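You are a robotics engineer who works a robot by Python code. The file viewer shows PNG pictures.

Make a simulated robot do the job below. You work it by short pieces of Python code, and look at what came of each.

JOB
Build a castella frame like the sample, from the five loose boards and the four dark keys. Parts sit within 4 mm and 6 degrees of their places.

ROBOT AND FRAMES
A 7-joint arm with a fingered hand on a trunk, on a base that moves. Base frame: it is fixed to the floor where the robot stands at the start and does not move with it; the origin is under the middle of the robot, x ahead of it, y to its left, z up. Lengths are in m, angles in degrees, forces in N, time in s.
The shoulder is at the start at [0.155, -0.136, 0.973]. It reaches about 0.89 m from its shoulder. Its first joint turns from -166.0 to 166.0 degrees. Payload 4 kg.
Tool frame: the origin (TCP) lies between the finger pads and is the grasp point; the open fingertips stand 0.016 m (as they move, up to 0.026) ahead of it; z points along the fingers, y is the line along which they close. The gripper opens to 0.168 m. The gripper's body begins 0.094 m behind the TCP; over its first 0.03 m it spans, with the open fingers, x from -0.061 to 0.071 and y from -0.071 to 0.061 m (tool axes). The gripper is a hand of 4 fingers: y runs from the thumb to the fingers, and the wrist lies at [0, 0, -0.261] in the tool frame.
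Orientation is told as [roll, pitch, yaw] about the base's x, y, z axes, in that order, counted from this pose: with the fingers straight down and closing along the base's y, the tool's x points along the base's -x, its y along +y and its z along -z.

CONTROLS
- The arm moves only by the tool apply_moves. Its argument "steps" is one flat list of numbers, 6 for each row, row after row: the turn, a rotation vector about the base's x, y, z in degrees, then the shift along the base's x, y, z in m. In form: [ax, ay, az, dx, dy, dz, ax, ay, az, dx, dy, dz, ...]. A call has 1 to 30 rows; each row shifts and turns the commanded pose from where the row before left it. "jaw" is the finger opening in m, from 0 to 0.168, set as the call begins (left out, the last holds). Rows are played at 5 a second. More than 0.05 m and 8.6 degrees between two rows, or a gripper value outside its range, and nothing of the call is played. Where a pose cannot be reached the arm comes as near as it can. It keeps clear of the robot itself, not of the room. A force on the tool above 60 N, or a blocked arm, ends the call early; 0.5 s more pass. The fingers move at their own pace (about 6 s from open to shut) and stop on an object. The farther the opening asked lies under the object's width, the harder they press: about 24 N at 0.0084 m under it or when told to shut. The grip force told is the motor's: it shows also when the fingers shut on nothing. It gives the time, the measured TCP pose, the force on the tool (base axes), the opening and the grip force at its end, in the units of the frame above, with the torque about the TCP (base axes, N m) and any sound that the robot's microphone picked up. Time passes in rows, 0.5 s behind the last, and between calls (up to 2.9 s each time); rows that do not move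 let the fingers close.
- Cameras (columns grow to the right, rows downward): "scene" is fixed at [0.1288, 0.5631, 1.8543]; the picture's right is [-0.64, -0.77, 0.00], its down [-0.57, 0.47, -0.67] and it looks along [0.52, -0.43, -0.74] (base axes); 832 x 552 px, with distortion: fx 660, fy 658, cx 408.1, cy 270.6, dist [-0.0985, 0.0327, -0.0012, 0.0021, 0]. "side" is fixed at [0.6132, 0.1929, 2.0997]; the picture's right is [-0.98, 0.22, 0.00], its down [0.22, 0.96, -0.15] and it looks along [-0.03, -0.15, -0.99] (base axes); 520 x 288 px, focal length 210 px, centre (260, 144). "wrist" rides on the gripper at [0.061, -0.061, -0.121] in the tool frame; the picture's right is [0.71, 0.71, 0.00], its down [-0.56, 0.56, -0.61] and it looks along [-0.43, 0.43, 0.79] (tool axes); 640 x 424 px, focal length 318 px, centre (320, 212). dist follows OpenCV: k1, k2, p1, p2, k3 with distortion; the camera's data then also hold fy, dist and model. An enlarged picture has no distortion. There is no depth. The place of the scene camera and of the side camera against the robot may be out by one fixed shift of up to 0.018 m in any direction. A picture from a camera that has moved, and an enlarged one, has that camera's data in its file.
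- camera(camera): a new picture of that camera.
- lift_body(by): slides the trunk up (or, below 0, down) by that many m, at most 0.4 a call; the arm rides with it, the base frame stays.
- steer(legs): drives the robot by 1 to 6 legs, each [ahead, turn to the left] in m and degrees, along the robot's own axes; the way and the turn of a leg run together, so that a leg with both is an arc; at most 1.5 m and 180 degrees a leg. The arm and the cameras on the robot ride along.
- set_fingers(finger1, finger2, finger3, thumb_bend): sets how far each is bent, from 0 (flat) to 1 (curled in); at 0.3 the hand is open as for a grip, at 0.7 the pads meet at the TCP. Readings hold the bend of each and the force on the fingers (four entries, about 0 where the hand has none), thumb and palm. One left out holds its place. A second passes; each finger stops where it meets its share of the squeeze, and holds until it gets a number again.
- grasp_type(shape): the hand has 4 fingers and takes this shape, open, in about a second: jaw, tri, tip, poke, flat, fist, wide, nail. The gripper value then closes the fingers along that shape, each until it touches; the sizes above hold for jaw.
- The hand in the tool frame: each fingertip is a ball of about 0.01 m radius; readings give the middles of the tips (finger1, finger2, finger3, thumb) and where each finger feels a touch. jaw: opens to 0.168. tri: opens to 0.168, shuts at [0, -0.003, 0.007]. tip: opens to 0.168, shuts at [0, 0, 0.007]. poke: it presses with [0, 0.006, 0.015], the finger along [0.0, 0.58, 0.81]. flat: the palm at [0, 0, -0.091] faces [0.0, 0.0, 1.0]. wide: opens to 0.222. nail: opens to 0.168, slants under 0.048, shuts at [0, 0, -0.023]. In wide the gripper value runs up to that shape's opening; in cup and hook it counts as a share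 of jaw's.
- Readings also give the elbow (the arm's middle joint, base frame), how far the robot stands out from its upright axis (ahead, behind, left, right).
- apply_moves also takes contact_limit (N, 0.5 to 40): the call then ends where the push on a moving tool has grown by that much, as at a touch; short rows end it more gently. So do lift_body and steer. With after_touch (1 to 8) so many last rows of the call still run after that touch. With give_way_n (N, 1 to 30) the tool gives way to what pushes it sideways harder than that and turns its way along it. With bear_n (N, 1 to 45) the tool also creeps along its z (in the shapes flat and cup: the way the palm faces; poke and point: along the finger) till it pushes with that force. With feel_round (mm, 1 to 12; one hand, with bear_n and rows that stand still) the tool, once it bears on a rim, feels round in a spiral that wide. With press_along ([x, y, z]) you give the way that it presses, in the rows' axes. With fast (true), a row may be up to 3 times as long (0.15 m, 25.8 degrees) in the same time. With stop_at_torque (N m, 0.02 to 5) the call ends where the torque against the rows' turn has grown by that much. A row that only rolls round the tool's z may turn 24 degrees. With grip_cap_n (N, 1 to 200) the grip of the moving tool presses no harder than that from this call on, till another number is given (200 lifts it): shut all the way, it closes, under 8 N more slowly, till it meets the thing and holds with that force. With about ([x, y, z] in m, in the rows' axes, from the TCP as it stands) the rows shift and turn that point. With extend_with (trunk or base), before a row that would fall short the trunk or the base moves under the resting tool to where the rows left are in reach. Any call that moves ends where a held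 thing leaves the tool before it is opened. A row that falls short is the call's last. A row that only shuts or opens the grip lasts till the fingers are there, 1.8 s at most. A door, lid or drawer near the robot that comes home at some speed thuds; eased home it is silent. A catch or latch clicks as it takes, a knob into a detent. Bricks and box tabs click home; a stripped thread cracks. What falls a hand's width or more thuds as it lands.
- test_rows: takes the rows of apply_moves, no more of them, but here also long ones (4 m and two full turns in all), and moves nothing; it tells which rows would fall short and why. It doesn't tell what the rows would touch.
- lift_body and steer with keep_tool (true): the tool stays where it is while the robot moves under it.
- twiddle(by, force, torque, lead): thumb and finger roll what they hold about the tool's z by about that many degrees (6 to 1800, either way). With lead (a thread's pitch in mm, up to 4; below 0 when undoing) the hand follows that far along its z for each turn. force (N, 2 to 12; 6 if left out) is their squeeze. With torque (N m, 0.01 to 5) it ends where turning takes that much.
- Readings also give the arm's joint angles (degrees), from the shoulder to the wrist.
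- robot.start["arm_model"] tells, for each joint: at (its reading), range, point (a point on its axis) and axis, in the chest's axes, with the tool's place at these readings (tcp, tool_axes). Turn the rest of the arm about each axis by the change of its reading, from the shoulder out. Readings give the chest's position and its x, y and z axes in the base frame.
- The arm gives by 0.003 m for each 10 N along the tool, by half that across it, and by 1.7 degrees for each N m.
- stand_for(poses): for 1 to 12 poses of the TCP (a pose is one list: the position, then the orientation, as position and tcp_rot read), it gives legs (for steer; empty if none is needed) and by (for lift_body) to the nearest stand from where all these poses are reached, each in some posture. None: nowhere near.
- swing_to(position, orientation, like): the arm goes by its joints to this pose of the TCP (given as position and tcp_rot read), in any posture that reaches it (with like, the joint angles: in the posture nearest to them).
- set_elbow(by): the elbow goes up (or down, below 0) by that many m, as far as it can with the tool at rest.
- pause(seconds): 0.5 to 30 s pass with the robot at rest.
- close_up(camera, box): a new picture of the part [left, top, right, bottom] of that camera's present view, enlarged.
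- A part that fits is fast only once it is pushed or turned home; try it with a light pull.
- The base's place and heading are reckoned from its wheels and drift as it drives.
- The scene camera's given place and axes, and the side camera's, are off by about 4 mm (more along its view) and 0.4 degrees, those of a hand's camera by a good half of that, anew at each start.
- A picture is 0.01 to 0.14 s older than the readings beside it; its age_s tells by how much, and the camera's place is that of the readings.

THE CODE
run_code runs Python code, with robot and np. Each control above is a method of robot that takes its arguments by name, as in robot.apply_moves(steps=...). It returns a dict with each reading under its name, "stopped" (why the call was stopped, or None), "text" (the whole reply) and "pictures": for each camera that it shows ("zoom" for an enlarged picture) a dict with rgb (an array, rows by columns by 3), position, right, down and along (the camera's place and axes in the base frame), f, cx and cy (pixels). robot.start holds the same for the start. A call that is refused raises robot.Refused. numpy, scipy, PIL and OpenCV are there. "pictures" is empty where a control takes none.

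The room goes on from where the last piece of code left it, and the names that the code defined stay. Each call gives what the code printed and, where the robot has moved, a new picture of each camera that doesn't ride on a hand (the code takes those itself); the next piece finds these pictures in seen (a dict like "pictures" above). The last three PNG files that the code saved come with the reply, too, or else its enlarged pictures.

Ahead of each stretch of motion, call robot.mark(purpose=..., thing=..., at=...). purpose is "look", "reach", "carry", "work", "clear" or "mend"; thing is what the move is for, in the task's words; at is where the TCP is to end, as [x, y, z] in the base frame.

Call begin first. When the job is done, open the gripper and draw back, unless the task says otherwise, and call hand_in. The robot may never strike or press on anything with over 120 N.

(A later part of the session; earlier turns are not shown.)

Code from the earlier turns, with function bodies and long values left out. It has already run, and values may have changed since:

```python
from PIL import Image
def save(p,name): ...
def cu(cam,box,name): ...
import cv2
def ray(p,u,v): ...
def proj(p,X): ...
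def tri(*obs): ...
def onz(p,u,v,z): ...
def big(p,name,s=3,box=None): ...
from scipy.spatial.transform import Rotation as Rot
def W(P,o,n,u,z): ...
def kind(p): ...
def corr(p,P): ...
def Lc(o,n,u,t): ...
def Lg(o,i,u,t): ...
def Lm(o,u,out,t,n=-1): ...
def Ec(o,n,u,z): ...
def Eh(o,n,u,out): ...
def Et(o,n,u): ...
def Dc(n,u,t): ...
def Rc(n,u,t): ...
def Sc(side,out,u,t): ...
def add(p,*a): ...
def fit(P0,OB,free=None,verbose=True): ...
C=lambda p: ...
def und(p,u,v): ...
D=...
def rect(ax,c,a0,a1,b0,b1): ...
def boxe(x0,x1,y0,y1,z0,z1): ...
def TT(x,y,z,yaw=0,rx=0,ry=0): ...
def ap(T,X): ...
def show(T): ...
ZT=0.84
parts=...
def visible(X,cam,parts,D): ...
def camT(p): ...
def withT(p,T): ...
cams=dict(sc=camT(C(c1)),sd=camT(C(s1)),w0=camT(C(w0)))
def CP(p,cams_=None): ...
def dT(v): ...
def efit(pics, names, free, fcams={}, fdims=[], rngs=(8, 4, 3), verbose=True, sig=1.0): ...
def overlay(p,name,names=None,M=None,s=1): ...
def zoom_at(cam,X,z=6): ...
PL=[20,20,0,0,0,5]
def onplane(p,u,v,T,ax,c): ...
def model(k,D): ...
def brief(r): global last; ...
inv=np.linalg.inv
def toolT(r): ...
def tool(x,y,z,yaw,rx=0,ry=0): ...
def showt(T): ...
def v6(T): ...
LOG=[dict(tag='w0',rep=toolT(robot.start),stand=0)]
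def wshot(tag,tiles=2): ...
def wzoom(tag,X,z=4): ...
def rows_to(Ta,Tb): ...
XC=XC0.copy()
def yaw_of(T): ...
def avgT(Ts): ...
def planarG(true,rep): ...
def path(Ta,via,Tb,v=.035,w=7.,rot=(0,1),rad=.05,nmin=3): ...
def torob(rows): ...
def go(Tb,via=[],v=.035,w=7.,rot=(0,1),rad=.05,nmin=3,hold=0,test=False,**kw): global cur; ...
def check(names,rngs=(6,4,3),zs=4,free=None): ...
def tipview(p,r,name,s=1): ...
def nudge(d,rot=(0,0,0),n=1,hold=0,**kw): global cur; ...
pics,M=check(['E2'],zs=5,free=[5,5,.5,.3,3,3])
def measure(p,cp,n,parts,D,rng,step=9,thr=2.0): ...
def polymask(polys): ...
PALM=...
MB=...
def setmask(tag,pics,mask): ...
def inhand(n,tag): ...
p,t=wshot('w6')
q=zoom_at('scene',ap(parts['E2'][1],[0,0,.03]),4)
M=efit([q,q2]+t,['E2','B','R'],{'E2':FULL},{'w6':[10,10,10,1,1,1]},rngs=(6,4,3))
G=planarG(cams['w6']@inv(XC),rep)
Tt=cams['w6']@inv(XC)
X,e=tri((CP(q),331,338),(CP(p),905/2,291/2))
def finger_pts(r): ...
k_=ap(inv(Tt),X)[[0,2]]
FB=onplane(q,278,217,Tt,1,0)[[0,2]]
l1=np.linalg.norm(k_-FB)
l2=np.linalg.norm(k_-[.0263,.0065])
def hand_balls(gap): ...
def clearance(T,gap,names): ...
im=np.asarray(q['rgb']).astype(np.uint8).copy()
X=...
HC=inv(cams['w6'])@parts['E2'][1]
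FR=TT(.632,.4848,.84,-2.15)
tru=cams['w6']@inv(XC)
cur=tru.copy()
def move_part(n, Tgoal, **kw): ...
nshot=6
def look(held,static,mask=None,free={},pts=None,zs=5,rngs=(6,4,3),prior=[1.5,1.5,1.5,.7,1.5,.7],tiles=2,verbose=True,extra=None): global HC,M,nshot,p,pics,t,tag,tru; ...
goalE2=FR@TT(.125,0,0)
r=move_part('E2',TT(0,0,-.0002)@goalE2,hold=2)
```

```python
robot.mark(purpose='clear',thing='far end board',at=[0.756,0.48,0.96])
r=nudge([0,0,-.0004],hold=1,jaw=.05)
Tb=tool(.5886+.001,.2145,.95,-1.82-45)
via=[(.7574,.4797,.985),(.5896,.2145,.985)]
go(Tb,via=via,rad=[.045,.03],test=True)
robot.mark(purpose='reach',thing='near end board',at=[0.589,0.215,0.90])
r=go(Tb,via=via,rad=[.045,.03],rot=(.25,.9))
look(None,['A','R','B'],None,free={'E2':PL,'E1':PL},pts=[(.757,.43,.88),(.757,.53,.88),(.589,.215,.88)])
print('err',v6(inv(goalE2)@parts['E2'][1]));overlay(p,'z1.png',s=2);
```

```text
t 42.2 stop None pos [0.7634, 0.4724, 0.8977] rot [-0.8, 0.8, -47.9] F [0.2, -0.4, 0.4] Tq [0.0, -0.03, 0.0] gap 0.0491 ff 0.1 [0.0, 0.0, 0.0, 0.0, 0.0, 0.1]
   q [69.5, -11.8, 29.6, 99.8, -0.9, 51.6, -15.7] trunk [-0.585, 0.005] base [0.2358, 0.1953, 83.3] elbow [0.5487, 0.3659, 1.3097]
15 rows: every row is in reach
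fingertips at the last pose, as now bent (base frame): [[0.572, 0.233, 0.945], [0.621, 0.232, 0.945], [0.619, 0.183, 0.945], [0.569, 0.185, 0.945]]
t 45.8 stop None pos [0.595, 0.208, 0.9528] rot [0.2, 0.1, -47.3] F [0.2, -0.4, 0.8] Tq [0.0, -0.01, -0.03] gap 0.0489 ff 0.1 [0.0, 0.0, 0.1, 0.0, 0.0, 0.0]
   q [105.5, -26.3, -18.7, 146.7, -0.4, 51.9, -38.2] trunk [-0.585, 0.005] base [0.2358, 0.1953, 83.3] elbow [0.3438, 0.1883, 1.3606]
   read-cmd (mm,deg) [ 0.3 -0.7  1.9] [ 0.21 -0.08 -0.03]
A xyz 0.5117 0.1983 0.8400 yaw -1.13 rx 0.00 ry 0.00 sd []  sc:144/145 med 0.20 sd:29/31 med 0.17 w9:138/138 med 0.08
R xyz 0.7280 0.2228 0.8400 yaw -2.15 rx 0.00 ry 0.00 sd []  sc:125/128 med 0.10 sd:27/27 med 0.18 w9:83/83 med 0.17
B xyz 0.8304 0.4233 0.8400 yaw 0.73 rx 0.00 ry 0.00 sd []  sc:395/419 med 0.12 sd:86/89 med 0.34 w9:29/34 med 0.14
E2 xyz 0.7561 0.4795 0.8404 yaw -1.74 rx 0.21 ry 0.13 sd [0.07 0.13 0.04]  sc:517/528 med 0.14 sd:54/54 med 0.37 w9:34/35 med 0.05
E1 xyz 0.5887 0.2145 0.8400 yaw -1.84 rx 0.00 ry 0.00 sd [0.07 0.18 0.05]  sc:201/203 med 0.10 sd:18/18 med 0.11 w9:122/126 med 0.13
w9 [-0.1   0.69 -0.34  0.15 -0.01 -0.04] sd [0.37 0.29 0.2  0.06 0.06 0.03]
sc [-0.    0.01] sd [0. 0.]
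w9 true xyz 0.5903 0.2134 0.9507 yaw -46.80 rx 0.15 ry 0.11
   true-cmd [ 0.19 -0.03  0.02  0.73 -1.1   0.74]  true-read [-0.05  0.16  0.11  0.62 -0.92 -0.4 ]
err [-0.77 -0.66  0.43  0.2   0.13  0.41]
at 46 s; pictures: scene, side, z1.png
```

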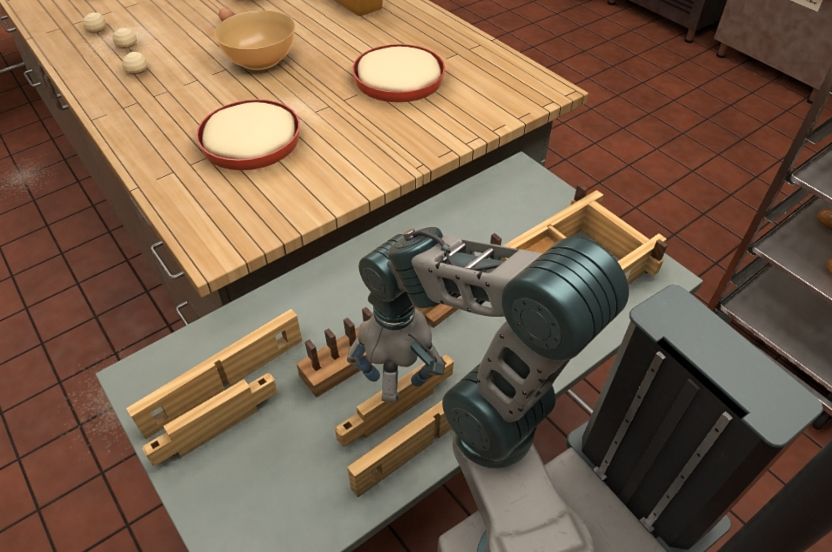

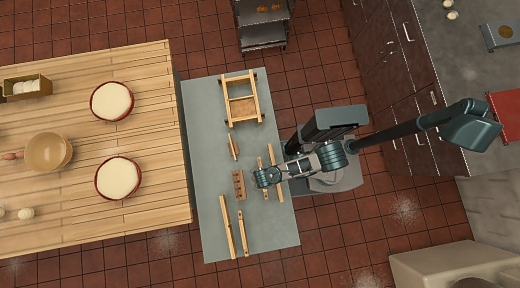

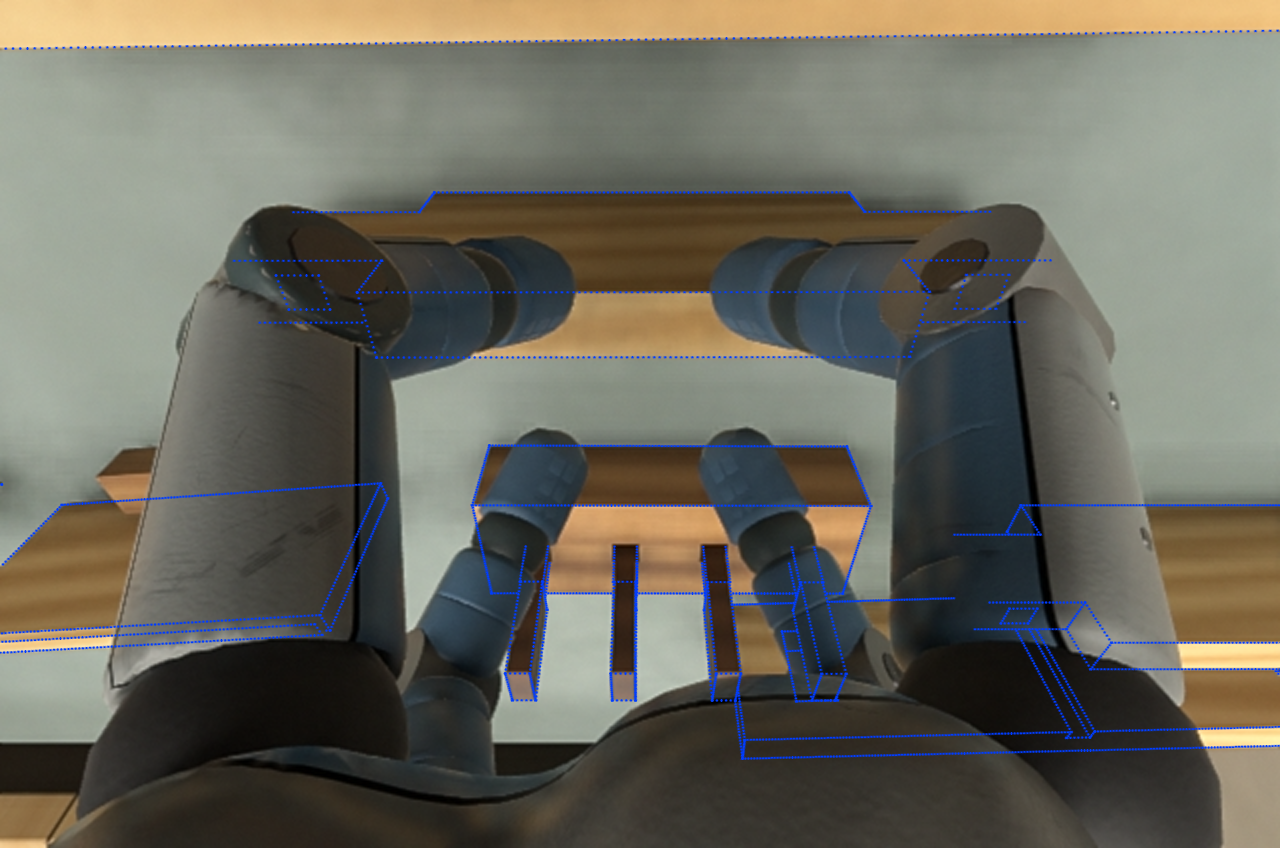

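```python
def flat(n):
    T=parts[n][1];parts[n][1]=TT(T[0,3],T[1,3],ZT,yaw_of(T))
flat('E2');M=efit(pics,['E2','B','R'],{'E2':PL},{'sc':[0,0,0,.01,.01,0]},rngs=(4,3))
def move_tool(Tgoal,**kw):
    Tb=cur.copy();Tb[:3,:3]=Tgoal[:3,:3]@tru[:3,:3].T@cur[:3,:3];Tb[:3,3]+=Tgoal[:3,3]-tru[:3,3];return go(Tb,**kw)
def tiny(): Image.fromarray(np.zeros((8,8,3),np.uint8)).save('t.png')
gE1=tool(.5887-.0007,.2145,.8975,-1.84-45-.4)
print(clearance(gE1,.05,['A','E1','R']))
move_tool(gE1,v=.014,test=True)
r=move_tool(gE1,v=.014)
look(None,['A','R','B','E2'],None,free={'E1':PL},pts=[(.589,.16,.88),(.589,.27,.88)])
overlay(p,'z1.png',s=1);
```

```text
E2 xyz 0.7565 0.4792 0.8400 yaw -1.88 rx 0.00 ry 0.00 sd [0.07 0.13 0.04]  sc:517/528 med 0.04 sd:54/54 med 0.19
B xyz 0.8304 0.4233 0.8400 yaw 0.73 rx 0.00 ry 0.00 sd []  sc:397/419 med 0.10 sd:86/89 med 0.34
R xyz 0.7280 0.2228 0.8400 yaw -2.15 rx 0.00 ry 0.00 sd []  sc:125/128 med 0.12 sd:27/27 med 0.18
sc [0. 0.] sd [0. 0.]
{'A': 12.9, 'E1': 4.4, 'R': 70.1}
7 rows: every row is in reach
fingertips at the last pose, as now bent (base frame): [[0.57, 0.234, 0.892], [0.619, 0.233, 0.892], [0.616, 0.183, 0.892], [0.567, 0.186, 0.892]]
t 47.6 stop None pos [0.5933, 0.2108, 0.8971] rot [0.2, 0.1, -47.9] F [0.1, -0.4, 0.3] Tq [0.06, 0.01, -0.01] gap 0.0489 ff 0.1 [0.0, 0.1, 0.0, 0.0, 0.1, 0.0]
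   q [119.6, -49.9, -3.3, 146.1, -0.1, 37.1, -28.4] trunk [-0.585, 0.005] base [0.2358, 0.1953, 83.3] elbow [0.3987, 0.1646, 1.3675]
   read-cmd (mm,deg) [ 1.   1.  -0.6] [ 0.4  -0.11 -0.19]
A xyz 0.5117 0.1983 0.8400 yaw -1.13 rx 0.00 ry 0.00 sd []  sc:406/412 med 0.08 sd:60/64 med 0.14 w10:139/139 med 0.15
R xyz 0.7280 0.2228 0.8400 yaw -2.15 rx 0.00 ry 0.00 sd []  sc:112/114 med 0.09 sd:58/58 med 0.12 w10:73/86 med 0.09
B xyz 0.8304 0.4233 0.8400 yaw 0.73 rx 0.00 ry 0.00 sd []  sd:25/26 med 0.21
E2 xyz 0.7565 0.4792 0.8400 yaw -1.88 rx 0.00 ry 0.00 sd []  w10:23/23 med 0.26
E1 xyz 0.5887 0.2145 0.8400 yaw -1.83 rx 0.00 ry 0.00 sd [0.07 0.15 0.04]  sc:315/325 med 0.11 sd:36/37 med 0.15 w10:68/74 med 0.19
w10 [-0.52  0.12 -0.04  0.05  0.03 -0.  ] sd [0.52 0.21 0.19 0.07 0.07 0.03]
sc [-0.    0.01] sd [0. 0.]
w10 true xyz 0.5887 0.2151 0.8962 yaw -47.31 rx -0.05 ry 0.09
   true-cmd [ 0.22  0.06 -0.06  1.47 -0.46 -0.53]  true-read [-0.11  0.15  0.12  0.81 -1.31 -0.11]
at 48 s; pictures: scene, side, z1.png
```

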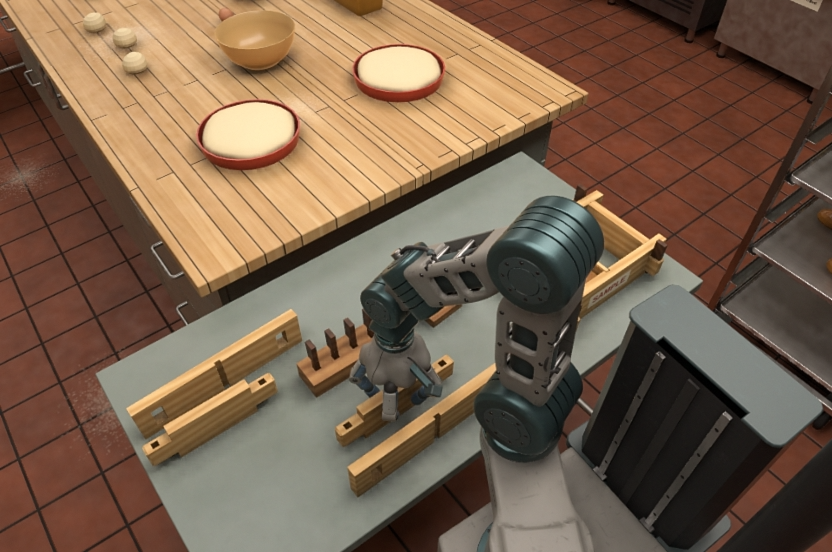

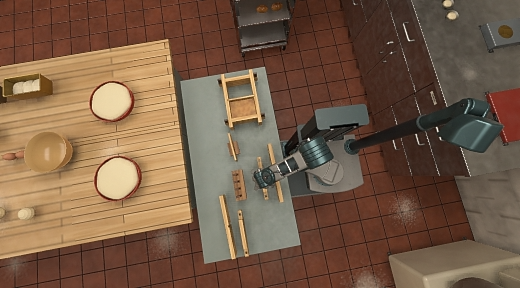

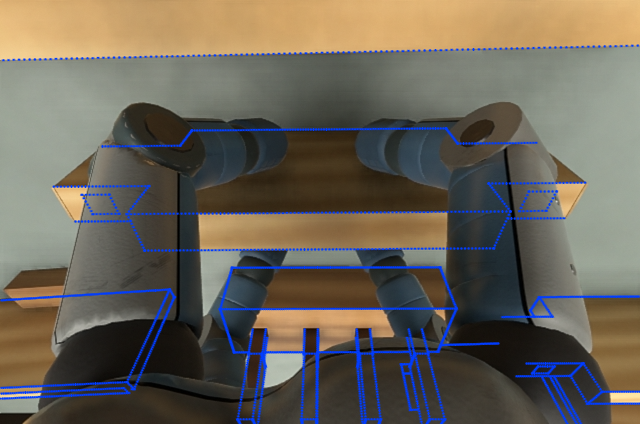

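```python
r=nudge([0,0,0],hold=3,jaw=.022)
HC=inv(cams[tag])@parts['E1'][1]
look('E1',['A','R','E2'],MB,verbose=False);print(show(parts['E1'][1]))
e2p=parts['E2'][1];FR=TT(*e2p[:3,3],-2.1)@TT(-.12505,0,0)
goalE1=TT(*ap(FR,[-.12505,0,0]),yaw_of(e2p));print(show(goalE1))
assert min(np.array(last['finger forces'])[[0,1,2,4]])>8
robot.mark(purpose='carry',thing='near end board',at=[0.507,0.488,0.897])
kw=dict(via=[(.589,.225,.975),(.509,.496,.985)],rad=[.06,.045],v=.03)
move_part('E1',TT(0,.002,.004)@goalE1,test=True,**kw)
r=move_part('E1',TT(0,.002,.004)@goalE1,**kw)
look('E1',['A','B','R','E2'],MB)
print('err',v6(inv(goalE1)@parts['E1'][1]));overlay(p,'z1.png',s=1);overlay(pics[0],'z2.png');
```

```text
t 49.2 stop None pos [0.5931, 0.2106, 0.8968] rot [0.2, 0.1, -47.9] F [0.4, -0.1, 0.1] Tq [0.0, 0.04, -0.03] gap 0.0292 ff 20.8 [18.5, 19.2, 19.6, 0.0, 20.3, 0.0]
   q [119.6, -49.8, -3.3, 146.2, -0.1, 37.0, -28.5] trunk [-0.585, 0.005] base [0.2358, 0.1953, 83.3] elbow [0.398, 0.1588, 1.3625]
w11 true xyz 0.5886 0.2148 0.8959 yaw -47.30 rx -0.04 ry 0.14
   true-cmd [ 0.26  0.09 -0.04  1.3  -0.78 -0.91]  true-read [-0.08  0.17  0.13  0.84 -1.41 -0.18]
   in hand xyz 0.0005 0.0001 -0.0548 yaw 0.63 rx -0.08 ry 0.88
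xyz 0.5889 0.2150 0.8410 yaw -1.67 rx -0.01 ry 1.00
xyz 0.5066 0.4884 0.8400 yaw -1.88 rx 0.00 ry 0.00
17 rows: every row is in reach
fingertips at the last pose, as now bent (base frame): [[0.497, 0.502, 0.896], [0.529, 0.501, 0.896], [0.528, 0.467, 0.896], [0.495, 0.47, 0.896]]
t 53.1 stop None pos [0.5123, 0.4859, 0.9022] rot [0.9, -0.6, -47.9] F [-0.3, -0.2, -1.4] Tq [-0.01, -0.01, 0.03] gap 0.0292 ff 20.5 [19.5, 20.1, 19.9, 0.1, 20.6, 0.1]
   q [88.2, -73.2, 3.7, 136.8, 1.2, 39.0, 25.6] trunk [-0.585, 0.005] base [0.2358, 0.1953, 83.3] elbow [0.4296, 0.2919, 1.3598]
   read-cmd (mm,deg) [ 1.1 -0.   1.5] [ 0.37 -0.1   0.02]
E1 xyz 0.5051 0.4901 0.8454 yaw -1.84 rx 0.17 ry -0.17 sd [0.22 0.28 0.39 0.2  0.11 0.12]  sc:142/144 med 0.09 sd:32/32 med 0.08 w12:188/188 med 0.16
A xyz 0.5117 0.1983 0.8400 yaw -1.13 rx 0.00 ry 0.00 sd []  sc:131/136 med 0.13 sd:10/10 med 0.17 w12:82/90 med 0.22
B xyz 0.8304 0.4233 0.8400 yaw 0.73 rx 0.00 ry 0.00 sd [] 
R xyz 0.7280 0.2228 0.8400 yaw -2.15 rx 0.00 ry 0.00 sd []  sd:6/6 med 0.08 w12:27/27 med 0.13
E2 xyz 0.7565 0.4792 0.8400 yaw -1.88 rx 0.00 ry 0.00 sd []  sc:43/43 med 0.26 sd:71/71 med 0.14 w12:14/14 med 0.44
w12 [ 0.12  0.04 -0.16  0.04 -0.07 -0.02] sd [0.45 0.22 0.39 0.06 0.1  0.06]
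sc [-0.    0.01] sd [0.   0.01]
w12 true xyz 0.5035 0.4899 0.9004 yaw -47.46 rx 0.81 ry -0.53
   true-cmd [ 0.37  0.01  0.01 -0.45 -1.16  0.63]  true-read [-0.04  0.14  0.04 -0.88 -1.98 -0.32]
   in hand xyz 0.0007 0.0001 -0.0549 yaw 0.62 rx -0.02 ry 0.79
err [-1.55  1.69  5.45  0.17 -0.17  0.04]
at 53 s; pictures: scene, side, z1.png, z2.png
```

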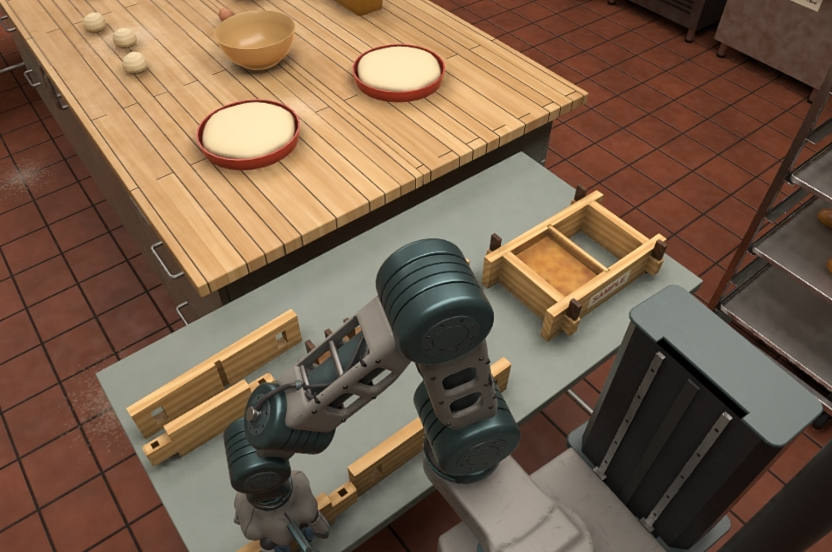

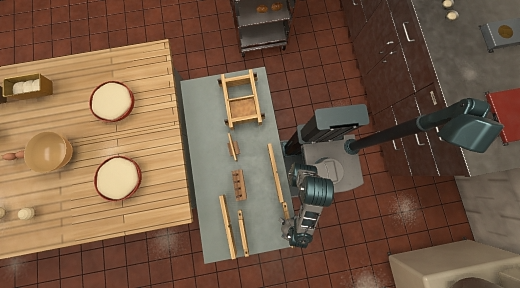

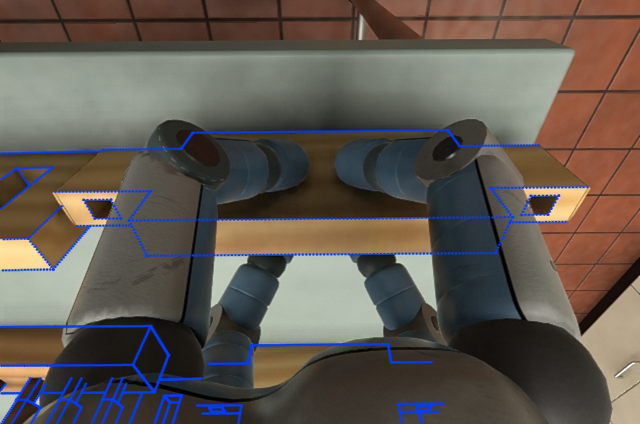

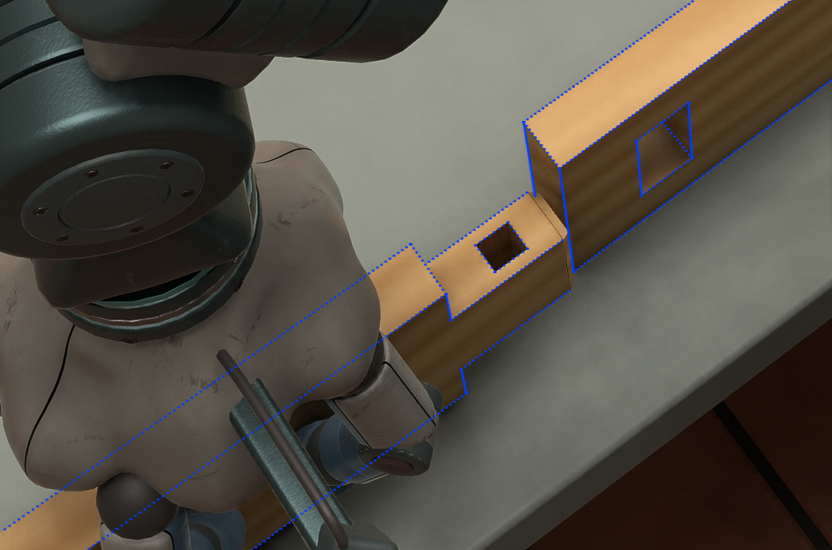

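```python
r=move_part('E1',TT(.0004,.0005,.0001)@goalE1,hold=2);print(r.get('mean force'))
look('E1',['A','B','R','E2'],MB)
print('err',v6(inv(goalE1)@parts['E1'][1]));tiny()
```

```text
t 54.6 stop None pos [0.5139, 0.4841, 0.8967] rot [0.8, -0.6, -47.9] F [-0.3, 0.1, -0.7] Tq [-0.06, 0.01, -0.05] gap 0.0288 ff 20.1 [19.1, 19.6, 19.4, 0.0, 20.1, 0.0]
   q [88.3, -72.8, 4.7, 137.0, 1.1, 37.9, 25.2] trunk [-0.585, 0.005] base [0.2358, 0.1953, 83.3] elbow [0.4305, 0.2947, 1.3588]
   read-cmd (mm,deg) [ 0.6 -0.7  1.4] [ 0.47 -0.2   0.06]
[0.32, 0.05, -0.36]
E1 xyz 0.5072 0.4887 0.8401 yaw -1.89 rx 0.05 ry -0.38 sd [0.23 0.27 0.37 0.19 0.12 0.11]  sc:141/147 med 0.13 sd:30/31 med 0.12 w13:187/187 med 0.19
A xyz 0.5117 0.1983 0.8400 yaw -1.13 rx 0.00 ry 0.00 sd []  sc:133/139 med 0.15 sd:10/10 med 0.19 w13:81/88 med 0.21
B xyz 0.8304 0.4233 0.8400 yaw 0.73 rx 0.00 ry 0.00 sd [] 
R xyz 0.7280 0.2228 0.8400 yaw -2.15 rx 0.00 ry 0.00 sd []  sd:7/7 med 0.06 w13:26/26 med 0.08
E2 xyz 0.7565 0.4792 0.8400 yaw -1.88 rx 0.00 ry 0.00 sd []  sc:39/39 med 0.29 sd:71/71 med 0.16 w13:14/14 med 0.22
w13 [ 0.01  0.1  -0.05  0.07 -0.04 -0.01] sd [0.43 0.22 0.37 0.06 0.1  0.06]
sc [0.   0.01] sd [0.   0.01]
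w13 true xyz 0.5055 0.4886 0.8950 yaw -47.48 rx 0.69 ry -0.57
   true-cmd [ 0.42 -0.1   0.03 -0.55 -1.39  0.66]  true-read [-0.05  0.16  0.03 -1.02 -0.64 -0.46]
   in hand xyz 0.0009 0.0001 -0.0549 yaw 0.59 rx -0.02 ry 0.51
err [ 0.6   0.32  0.13  0.05 -0.38 -0.01]
at 55 s; pictures: scene, side, t.png
```

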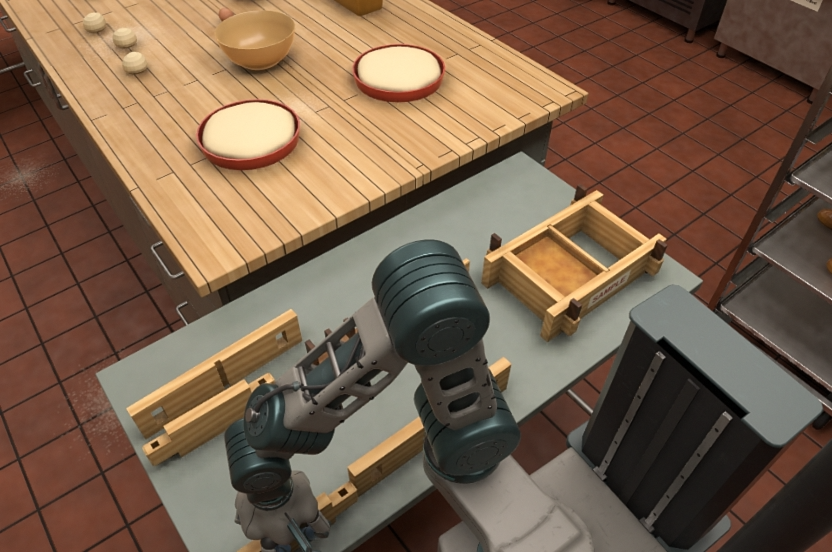

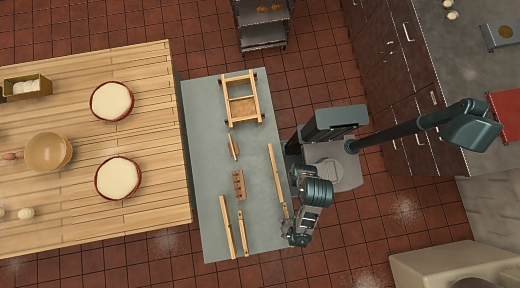

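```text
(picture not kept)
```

```python
robot.mark(purpose='clear',thing='near end board',at=[0.506,0.488,0.96])
r=nudge([0,0,0],hold=1,jaw=.05);flat('E1')
M50=polymask([PALM,[(105,690),(195,290),(228,262),(255,215),(300,205),(380,238),(530,236),(575,275),(560,325),(395,380),(400,650),(380,700)],
  [(1185,700),(1115,340),(1045,225),(1010,203),(960,210),(915,240),(750,237),(710,280),(725,325),(895,378),(890,660),(900,700)],
  [(540,428),(587,455),(545,560),(490,670),(490,770),(405,750),(415,630),(490,490)],[(745,428),(700,455),(745,560),(800,680),(900,690),(865,610),(800,490)]])
look(None,['A','R','E2'],M50,free={'E1':PL},pts=[(.505,.40,.88),(.757,.53,.88)])
print('err',v6(inv(goalE1)@parts['E1'][1]));tiny()
```

```text
t 55.9 stop None pos [0.5149, 0.4839, 0.8956] rot [0.3, -0.7, -47.9] F [-0.1, -0.4, 0.6] Tq [-0.01, -0.03, -0.02] gap 0.0515 ff 0.1 [0.0, 0.0, 0.1, 0.0, 0.1, 0.0]
   q [88.2, -72.5, 5.1, 136.6, 0.9, 38.2, 25.0] trunk [-0.585, 0.005] base [0.2358, 0.1953, 83.3] elbow [0.4319, 0.2951, 1.3611]
A xyz 0.5117 0.1983 0.8400 yaw -1.13 rx 0.00 ry 0.00 sd []  sc:140/146 med 0.10 sd:10/10 med 0.14 w14:76/82 med 0.15
R xyz 0.7280 0.2228 0.8400 yaw -2.15 rx 0.00 ry 0.00 sd []  sd:9/9 med 0.09 w14:24/24 med 0.06
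E2 xyz 0.7565 0.4792 0.8400 yaw -1.88 rx 0.00 ry 0.00 sd []  sc:214/219 med 0.05 sd:71/71 med 0.12 w14:11/11 med 0.35
E1 xyz 0.5073 0.4886 0.8400 yaw -1.97 rx 0.00 ry 0.00 sd [0.22 0.23 0.13]  sc:84/85 med 0.08 sd:30/31 med 0.06 w14:94/94 med 0.18
w14 [ 0.02  0.2  -0.14  0.08  0.   -0.03] sd [0.47 0.21 0.45 0.07 0.11 0.08]
sc [-0.    0.01] sd [0. 0.]
w14 true xyz 0.5057 0.4885 0.8943 yaw -47.51 rx 0.26 ry -0.64
   true-cmd [ 0.07  0.17 -0.01 -0.4  -1.5  -0.06]  true-read [-0.03  0.1   0.01 -1.5  -1.02  0.52]
err [ 0.66  0.22  0.    0.    0.   -0.09]
at 56 s; pictures: scene, side, t.png
```

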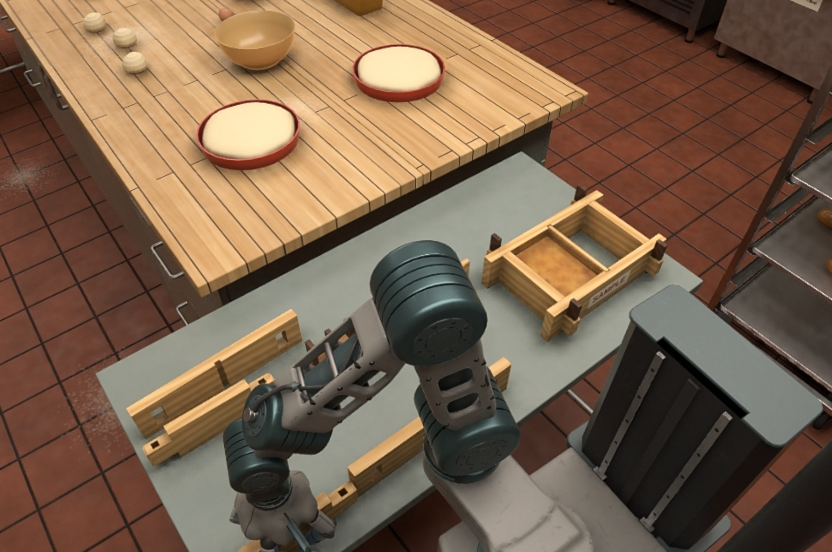

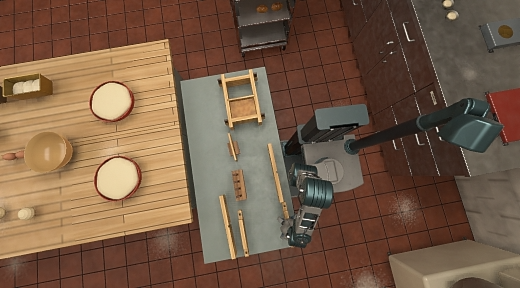

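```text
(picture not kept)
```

```python
robot.mark(purpose='reach',thing='far long board',at=[0.830,0.423,0.897])
gB=tool(.8304-.0011,.4233-.0003,.8965,.73-45-.55)
r=move_tool(TT(0,0,.052)@gB,via=[(.5061,.49,.985),(.829,.424,.985)],rad=[.04,.03],rot=(.25,.9))
look(None,['R'],M50,free={'B':PL,'E2':PL,'E1':PL},pts=[(.8,.33,.88),(.8,.53,.88),(.505,.43,.88)])
print('err',v6(inv(goalE1)@parts['E1'][1]));overlay(p,'z1.png');print(clearance(gB,.052,['E2','B','K4']))
```

```text
t 59.6 stop None pos [0.8358, 0.4156, 0.9505] rot [0.1, -0.2, -45.1] F [-0.3, -0.5, 0.5] Tq [0.0, -0.02, 0.02] gap 0.0511 ff 0.0 [0.1, 0.0, 0.1, 0.0, 0.0, 0.1]
   q [93.3, -33.8, 37.7, 74.7, 0.4, 67.4, -21.3] trunk [-0.585, 0.005] base [0.2358, 0.1953, 83.3] elbow [0.579, 0.306, 1.2863]
   read-cmd (mm,deg) [-0.6 -1.2  1. ] [-0.   -0.04  0.16]
R xyz 0.7280 0.2228 0.8400 yaw -2.15 rx 0.00 ry 0.00 sd []  sc:108/110 med 0.23 sd:15/15 med 0.09 w15:28/28 med 0.14
B xyz 0.8304 0.4232 0.8400 yaw 0.73 rx 0.00 ry 0.00 sd [0.1  0.15 0.03]  sc:463/487 med 0.12 sd:58/61 med 0.19 w15:314/334 med 0.14
E2 xyz 0.7566 0.4793 0.8400 yaw -1.87 rx 0.00 ry 0.00 sd [0.1  0.17 0.04]  sc:361/367 med 0.06 sd:28/29 med 0.11 w15:115/115 med 0.10
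E1 xyz 0.5071 0.4886 0.8400 yaw -1.90 rx 0.00 ry 0.00 sd [0.1  0.22 0.07]  sc:200/200 med 0.07 sd:61/63 med 0.06
w15 [ 0.02  0.45 -0.    0.11 -0.   -0.02] sd [0.3  0.23 0.15 0.07 0.06 0.04]
sc [-0.    0.01] sd [0.   0.01]
w15 true xyz 0.8283 0.4240 0.9482 yaw -44.60 rx -0.04 ry -0.18
   true-cmd [-0.09  0.07  0.21 -1.42 -0.53 -0.4 ]  true-read [-0.07  0.17  0.05 -0.36  0.01 -0.77]
err [ 0.52  0.23  0.    0.    0.   -0.03]
{'E2': 10.1, 'B': 4.6, 'K4': 80.9}
at 60 s; pictures: scene, side, z1.png
```

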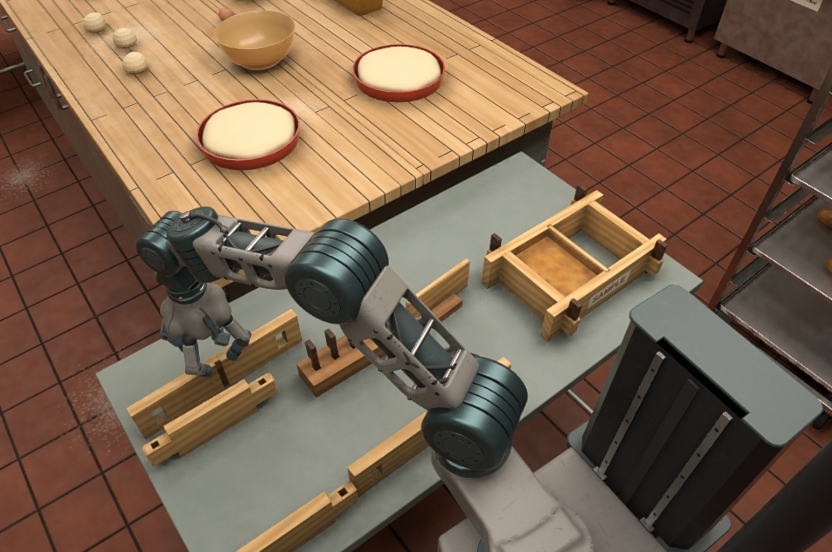

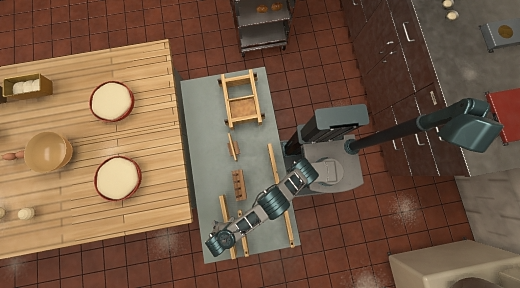

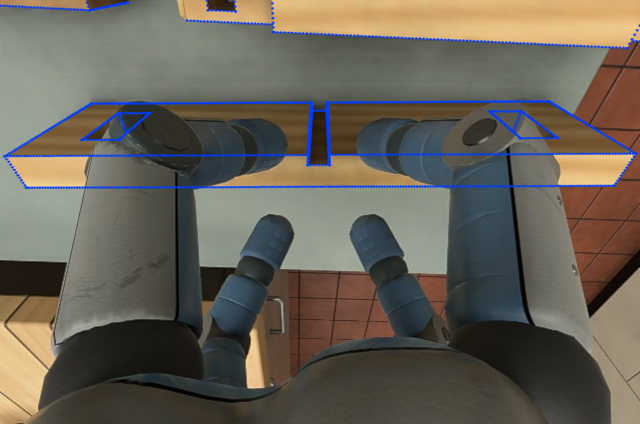

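```python
r=move_tool(gB,v=.014)
look(None,['R','E2'],M50,free={'B':PL},pts=[(.8,.33,.88),(.8,.53,.88)],verbose=False);print(show(parts['B'][1]))
d=gB[:3,3]-tru[:3,3];print(d);assert np.abs(d).max()<.0025 and abs(parts['B'][1][0,3]-.8304)<.001
r=nudge([d[0],0,0],hold=3,jaw=.022)
HC=inv(cams[tag])@parts['B'][1]
look('B',['R','E2'],MB,pts=[(.8,.33,.88),(.8,.53,.88)]);overlay(p,'z1.png',s=2);
```

```text
t 61.4 stop None pos [0.8366, 0.4162, 0.8995] rot [0.2, -0.2, -45.6] F [0.7, 0.2, -0.1] Tq [0.0, -0.02, -0.03] gap 0.0511 ff 0.0 [0.1, 0.0, 0.0, 0.0, 0.0, 0.0]
   q [93.3, -33.8, 42.1, 77.9, 0.2, 59.8, -20.8] trunk [-0.585, 0.005] base [0.2358, 0.1953, 83.3] elbow [0.5928, 0.3068, 1.2718]
   read-cmd (mm,deg) [-0.8  0.4  1.7] [-0.09 -0.22 -0.12]
w16 true xyz 0.8298 0.4236 0.8973 yaw -45.08 rx -0.04 ry -0.12
   true-cmd [-0.2   0.01 -0.04 -0.94  0.06  0.39]  true-read [-0.08  0.21  0.08  0.53 -0.57 -0.87]
xyz 0.8304 0.4232 0.8400 yaw 0.73 rx 0.00 ry 0.00
[-0.0005 -0.0006 -0.0008]
t 63.7 stop None pos [0.8367, 0.4162, 0.8995] rot [0.2, -0.2, -45.6] F [0.7, -0.4, -0.5] Tq [0.0, -0.02, -0.02] gap 0.0357 ff 24.1 [20.1, 19.9, 19.9, 0.0, 19.7, 0.1]
   q [93.3, -33.8, 42.0, 77.9, 0.2, 59.9, -20.7] trunk [-0.585, 0.005] base [0.2358, 0.1953, 83.3] elbow [0.5928, 0.3068, 1.2718]
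B xyz 0.8299 0.4234 0.8421 yaw 0.19 rx -0.25 ry 0.30 sd [0.13 0.13 0.2  0.07 0.09 0.05]  sc:439/481 med 0.10 sd:60/61 med 0.14 w17:379/415 med 0.18
R xyz 0.7280 0.2228 0.8400 yaw -2.15 rx 0.00 ry 0.00 sd []  sc:103/106 med 0.20 sd:8/8 med 0.16 w17:24/24 med 0.44
E2 xyz 0.7566 0.4793 0.8400 yaw -1.87 rx 0.00 ry 0.00 sd []  sc:361/367 med 0.06 sd:37/37 med 0.10 w17:139/139 med 0.10
w17 [-0.04  0.12  0.11  0.08 -0.06  0.  ] sd [0.17 0.2  0.16 0.08 0.07 0.03]
sc [-0.    0.01] sd [0. 0.]
w17 true xyz 0.8296 0.4240 0.8976 yaw -45.09 rx 0.01 ry -0.19
   true-cmd [-0.21 -0.08 -0.06 -0.67  0.5   0.68]  true-read [-0.09  0.12  0.07 -0.13 -0.12 -0.38]
   in hand xyz 0.0002 -0.0005 -0.0555 yaw 0.28 rx -0.12 ry 0.44
at 64 s; pictures: scene, side, z1.png
```

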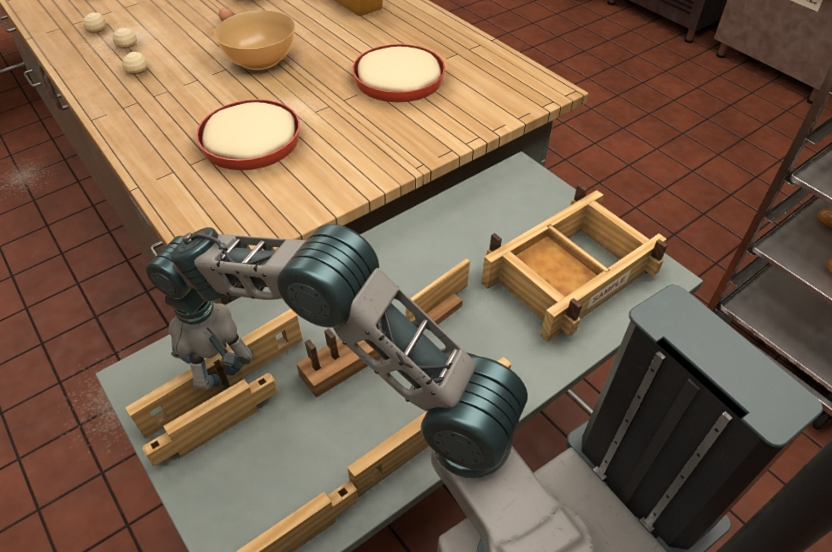

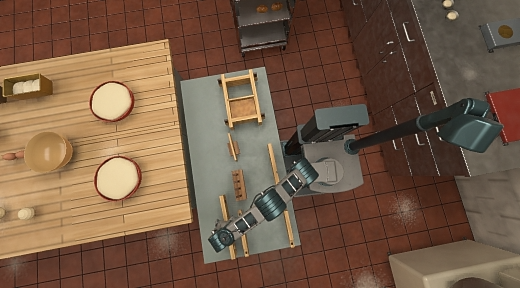

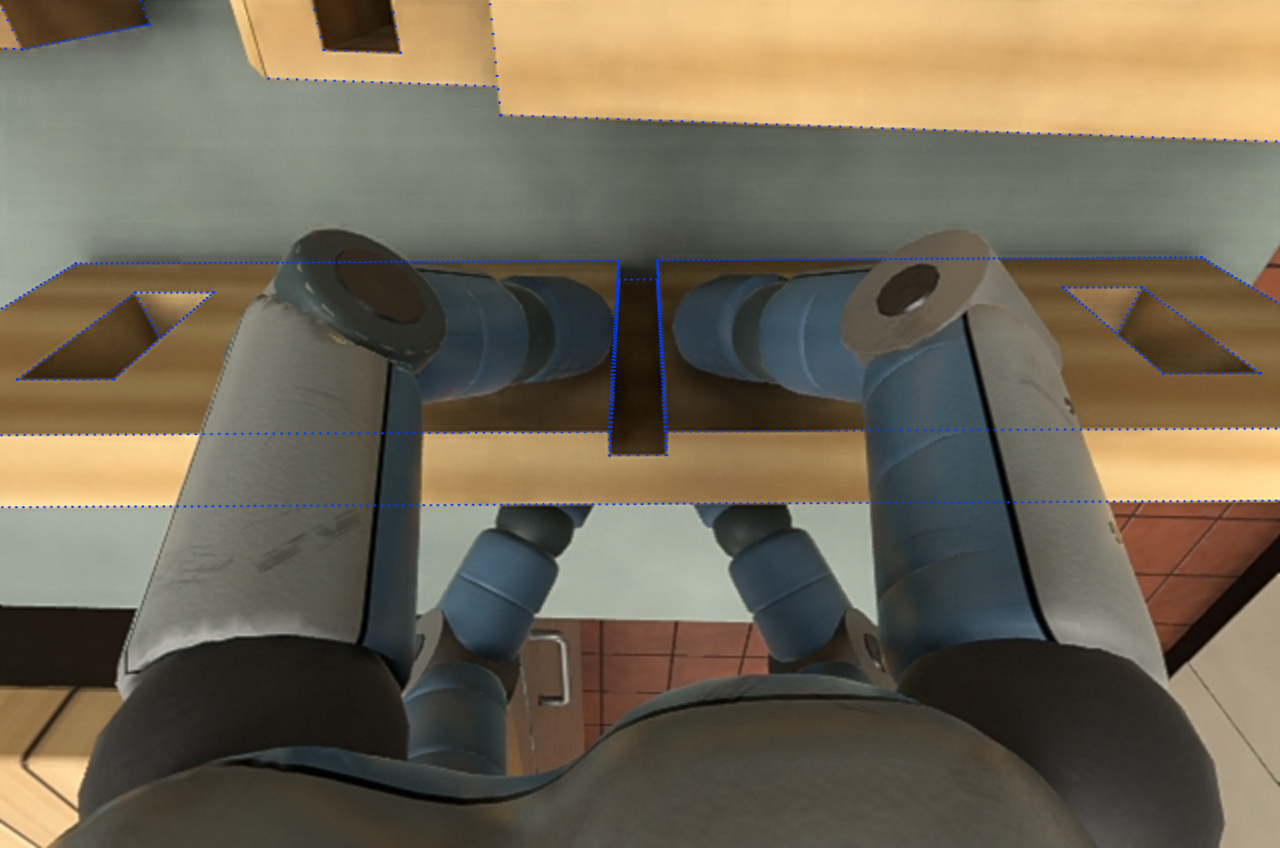

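```python
def frame_side(s):
    # pose of a long board seated on the end boards' side s (+1: +y), from their shoulders and tenons
    a=ap(parts['E1'][1],[0,s*.075,0]);b=ap(parts['E2'][1],[0,s*.075,0]);yw=np.degrees(np.arctan2((b-a)[1],(b-a)[0]))
    c=(ap(parts['E1'][1],[0,s*.085,0])+ap(parts['E2'][1],[0,s*.085,0]))/2
    return TT(*c,yw+90*s)
def part_pts(n,step=.004):
    return np.concatenate([np.linspace(e[0],e[1],max(2,int(np.linalg.norm(e[1]-e[0])/step))) for e in model(parts[n][0],D)[0]])
def sweep(n,Tgoal,names,gap=.033,via=[],v=.035,w=7.,rot=(0,1),rad=.05,**kw):
    H=inv(tru)@parts[n][1] if n else np.eye(4);rows=path(tru,via,Tgoal@inv(H),v,w,rot,rad);T=tru.copy();o={}
    Bs=hand_balls(gap)
    if n: X=ap(H,part_pts(n));Bs=np.r_[Bs,np.c_[X,np.zeros(len(X))]]
    for i,r in enumerate(np.repeat(rows/3,3,0)):
        T[:3,:3]=Rot.from_rotvec(np.radians(r[:3])).as_matrix()@T[:3,:3];T[:3,3]+=r[3:];X=ap(T,Bs[:,:3])
        for m in names:
            k,Tp=parts[m];x=ap(inv(Tp),X);d=round(1e3*float(min((np.linalg.norm(x-np.clip(x,b[0::2],b[1::2]),axis=1)-Bs[:,3]).min() for b in model(k,D)[1])),1)
            if m not in o or d<o[m][0]: o[m]=(d,i//3)
    print(len(rows),'rows; least clearance (mm,row)',o);return o
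goalB=frame_side(1);print(show(goalB))
hov=goalB@TT(.054,0,.005)
kw=dict(via=[(.829,.425,1.005),(.637,.627,1.005)],rad=[.05,.05],v=.03,w=7.5,rot=(.24,.74))
o=sweep('B',hov,['E1','E2','R','K4','A'],**kw)
move_part('B',hov,test=True,**kw)
assert min(v[0] for v in o.values())>6
robot.mark(purpose='carry',thing='far long board',at=[0.637,0.618,0.897])
r=move_part('B',hov,**kw)
ptsB=[(.76,.60,.88),(.64,.58,.88),(.505,.43,.88)]
look('B',['E1','E2'],MB,pts=ptsB)
print('err',v6(inv(goalB)@parts['B'][1]));overlay(p,'z1.png',s=2);overlay(pics[0],'z2.png');overlay(pics[-1],'z3.png',s=2);
```

```text
xyz 0.6347 0.5689 0.8400 yaw 87.86 rx 0.00 ry 0.00
27 rows; least clearance (mm,row) {'E1': (9.0, 26), 'E2': (9.0, 26), 'R': (59.1, 2), 'K4': (57.0, 6), 'A': (216.0, 26)}
27 rows: every row is in reach
fingertips at the last pose, as now bent (base frame): [[0.628, 0.601, 0.897], [0.629, 0.633, 0.897], [0.662, 0.631, 0.897], [0.66, 0.599, 0.898]]
t 69.3 stop None pos [0.6453, 0.6166, 0.9035] rot [0.6, -0.2, 41.9] F [0.5, 0.2, -2.7] Tq [-0.02, 0.02, -0.01] gap 0.0357 ff 23.9 [20.4, 20.0, 19.7, 0.0, 19.2, 0.0]
   q [85.9, -59.4, 34.7, 89.7, -1.1, 55.2, -74.2] trunk [-0.585, 0.005] base [0.2358, 0.1953, 83.3] elbow [0.5095, 0.3974, 1.2959]
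   read-cmd (mm,deg) [0.1 1.  2.8] [ 0.2  -0.06 -0.28]
B xyz 0.6367 0.6237 0.8455 yaw 87.79 rx 0.26 ry -0.10 sd [0.15 0.16 0.16 0.14 0.11 0.08]  sc:68/71 med 0.19 sd:48/49 med 0.26 w18:320/366 med 0.19
E1 xyz 0.5071 0.4886 0.8400 yaw -1.90 rx 0.00 ry 0.00 sd []  sc:243/243 med 0.09 sd:9/11 med 0.12 w18:71/71 med 0.23
E2 xyz 0.7566 0.4793 0.8400 yaw -1.87 rx 0.00 ry 0.00 sd []  sc:27/38 med 0.24 sd:78/78 med 0.08 w18:72/72 med 0.08
w18 [-0.14 -0.25  0.32  0.04 -0.   -0.05] sd [0.54 0.26 0.13 0.11 0.12 0.07]
sc [-0.    0.01] sd [0.   0.01]
w18 true xyz 0.6365 0.6230 0.9009 yaw 42.56 rx 0.67 ry -0.18
   true-cmd [ 0.24  0.01 -0.07 -0.39  1.25  1.15]  true-read [-0.05  0.01  0.18  0.33 -0.5  -0.86]
   in hand xyz 0.0001 -0.0005 -0.0554 yaw 0.23 rx -0.09 ry 0.50
err [54.85  0.04  5.49  0.26 -0.1  -0.07]
at 69 s; pictures: scene, side, z1.png, z2.png, z3.png
```

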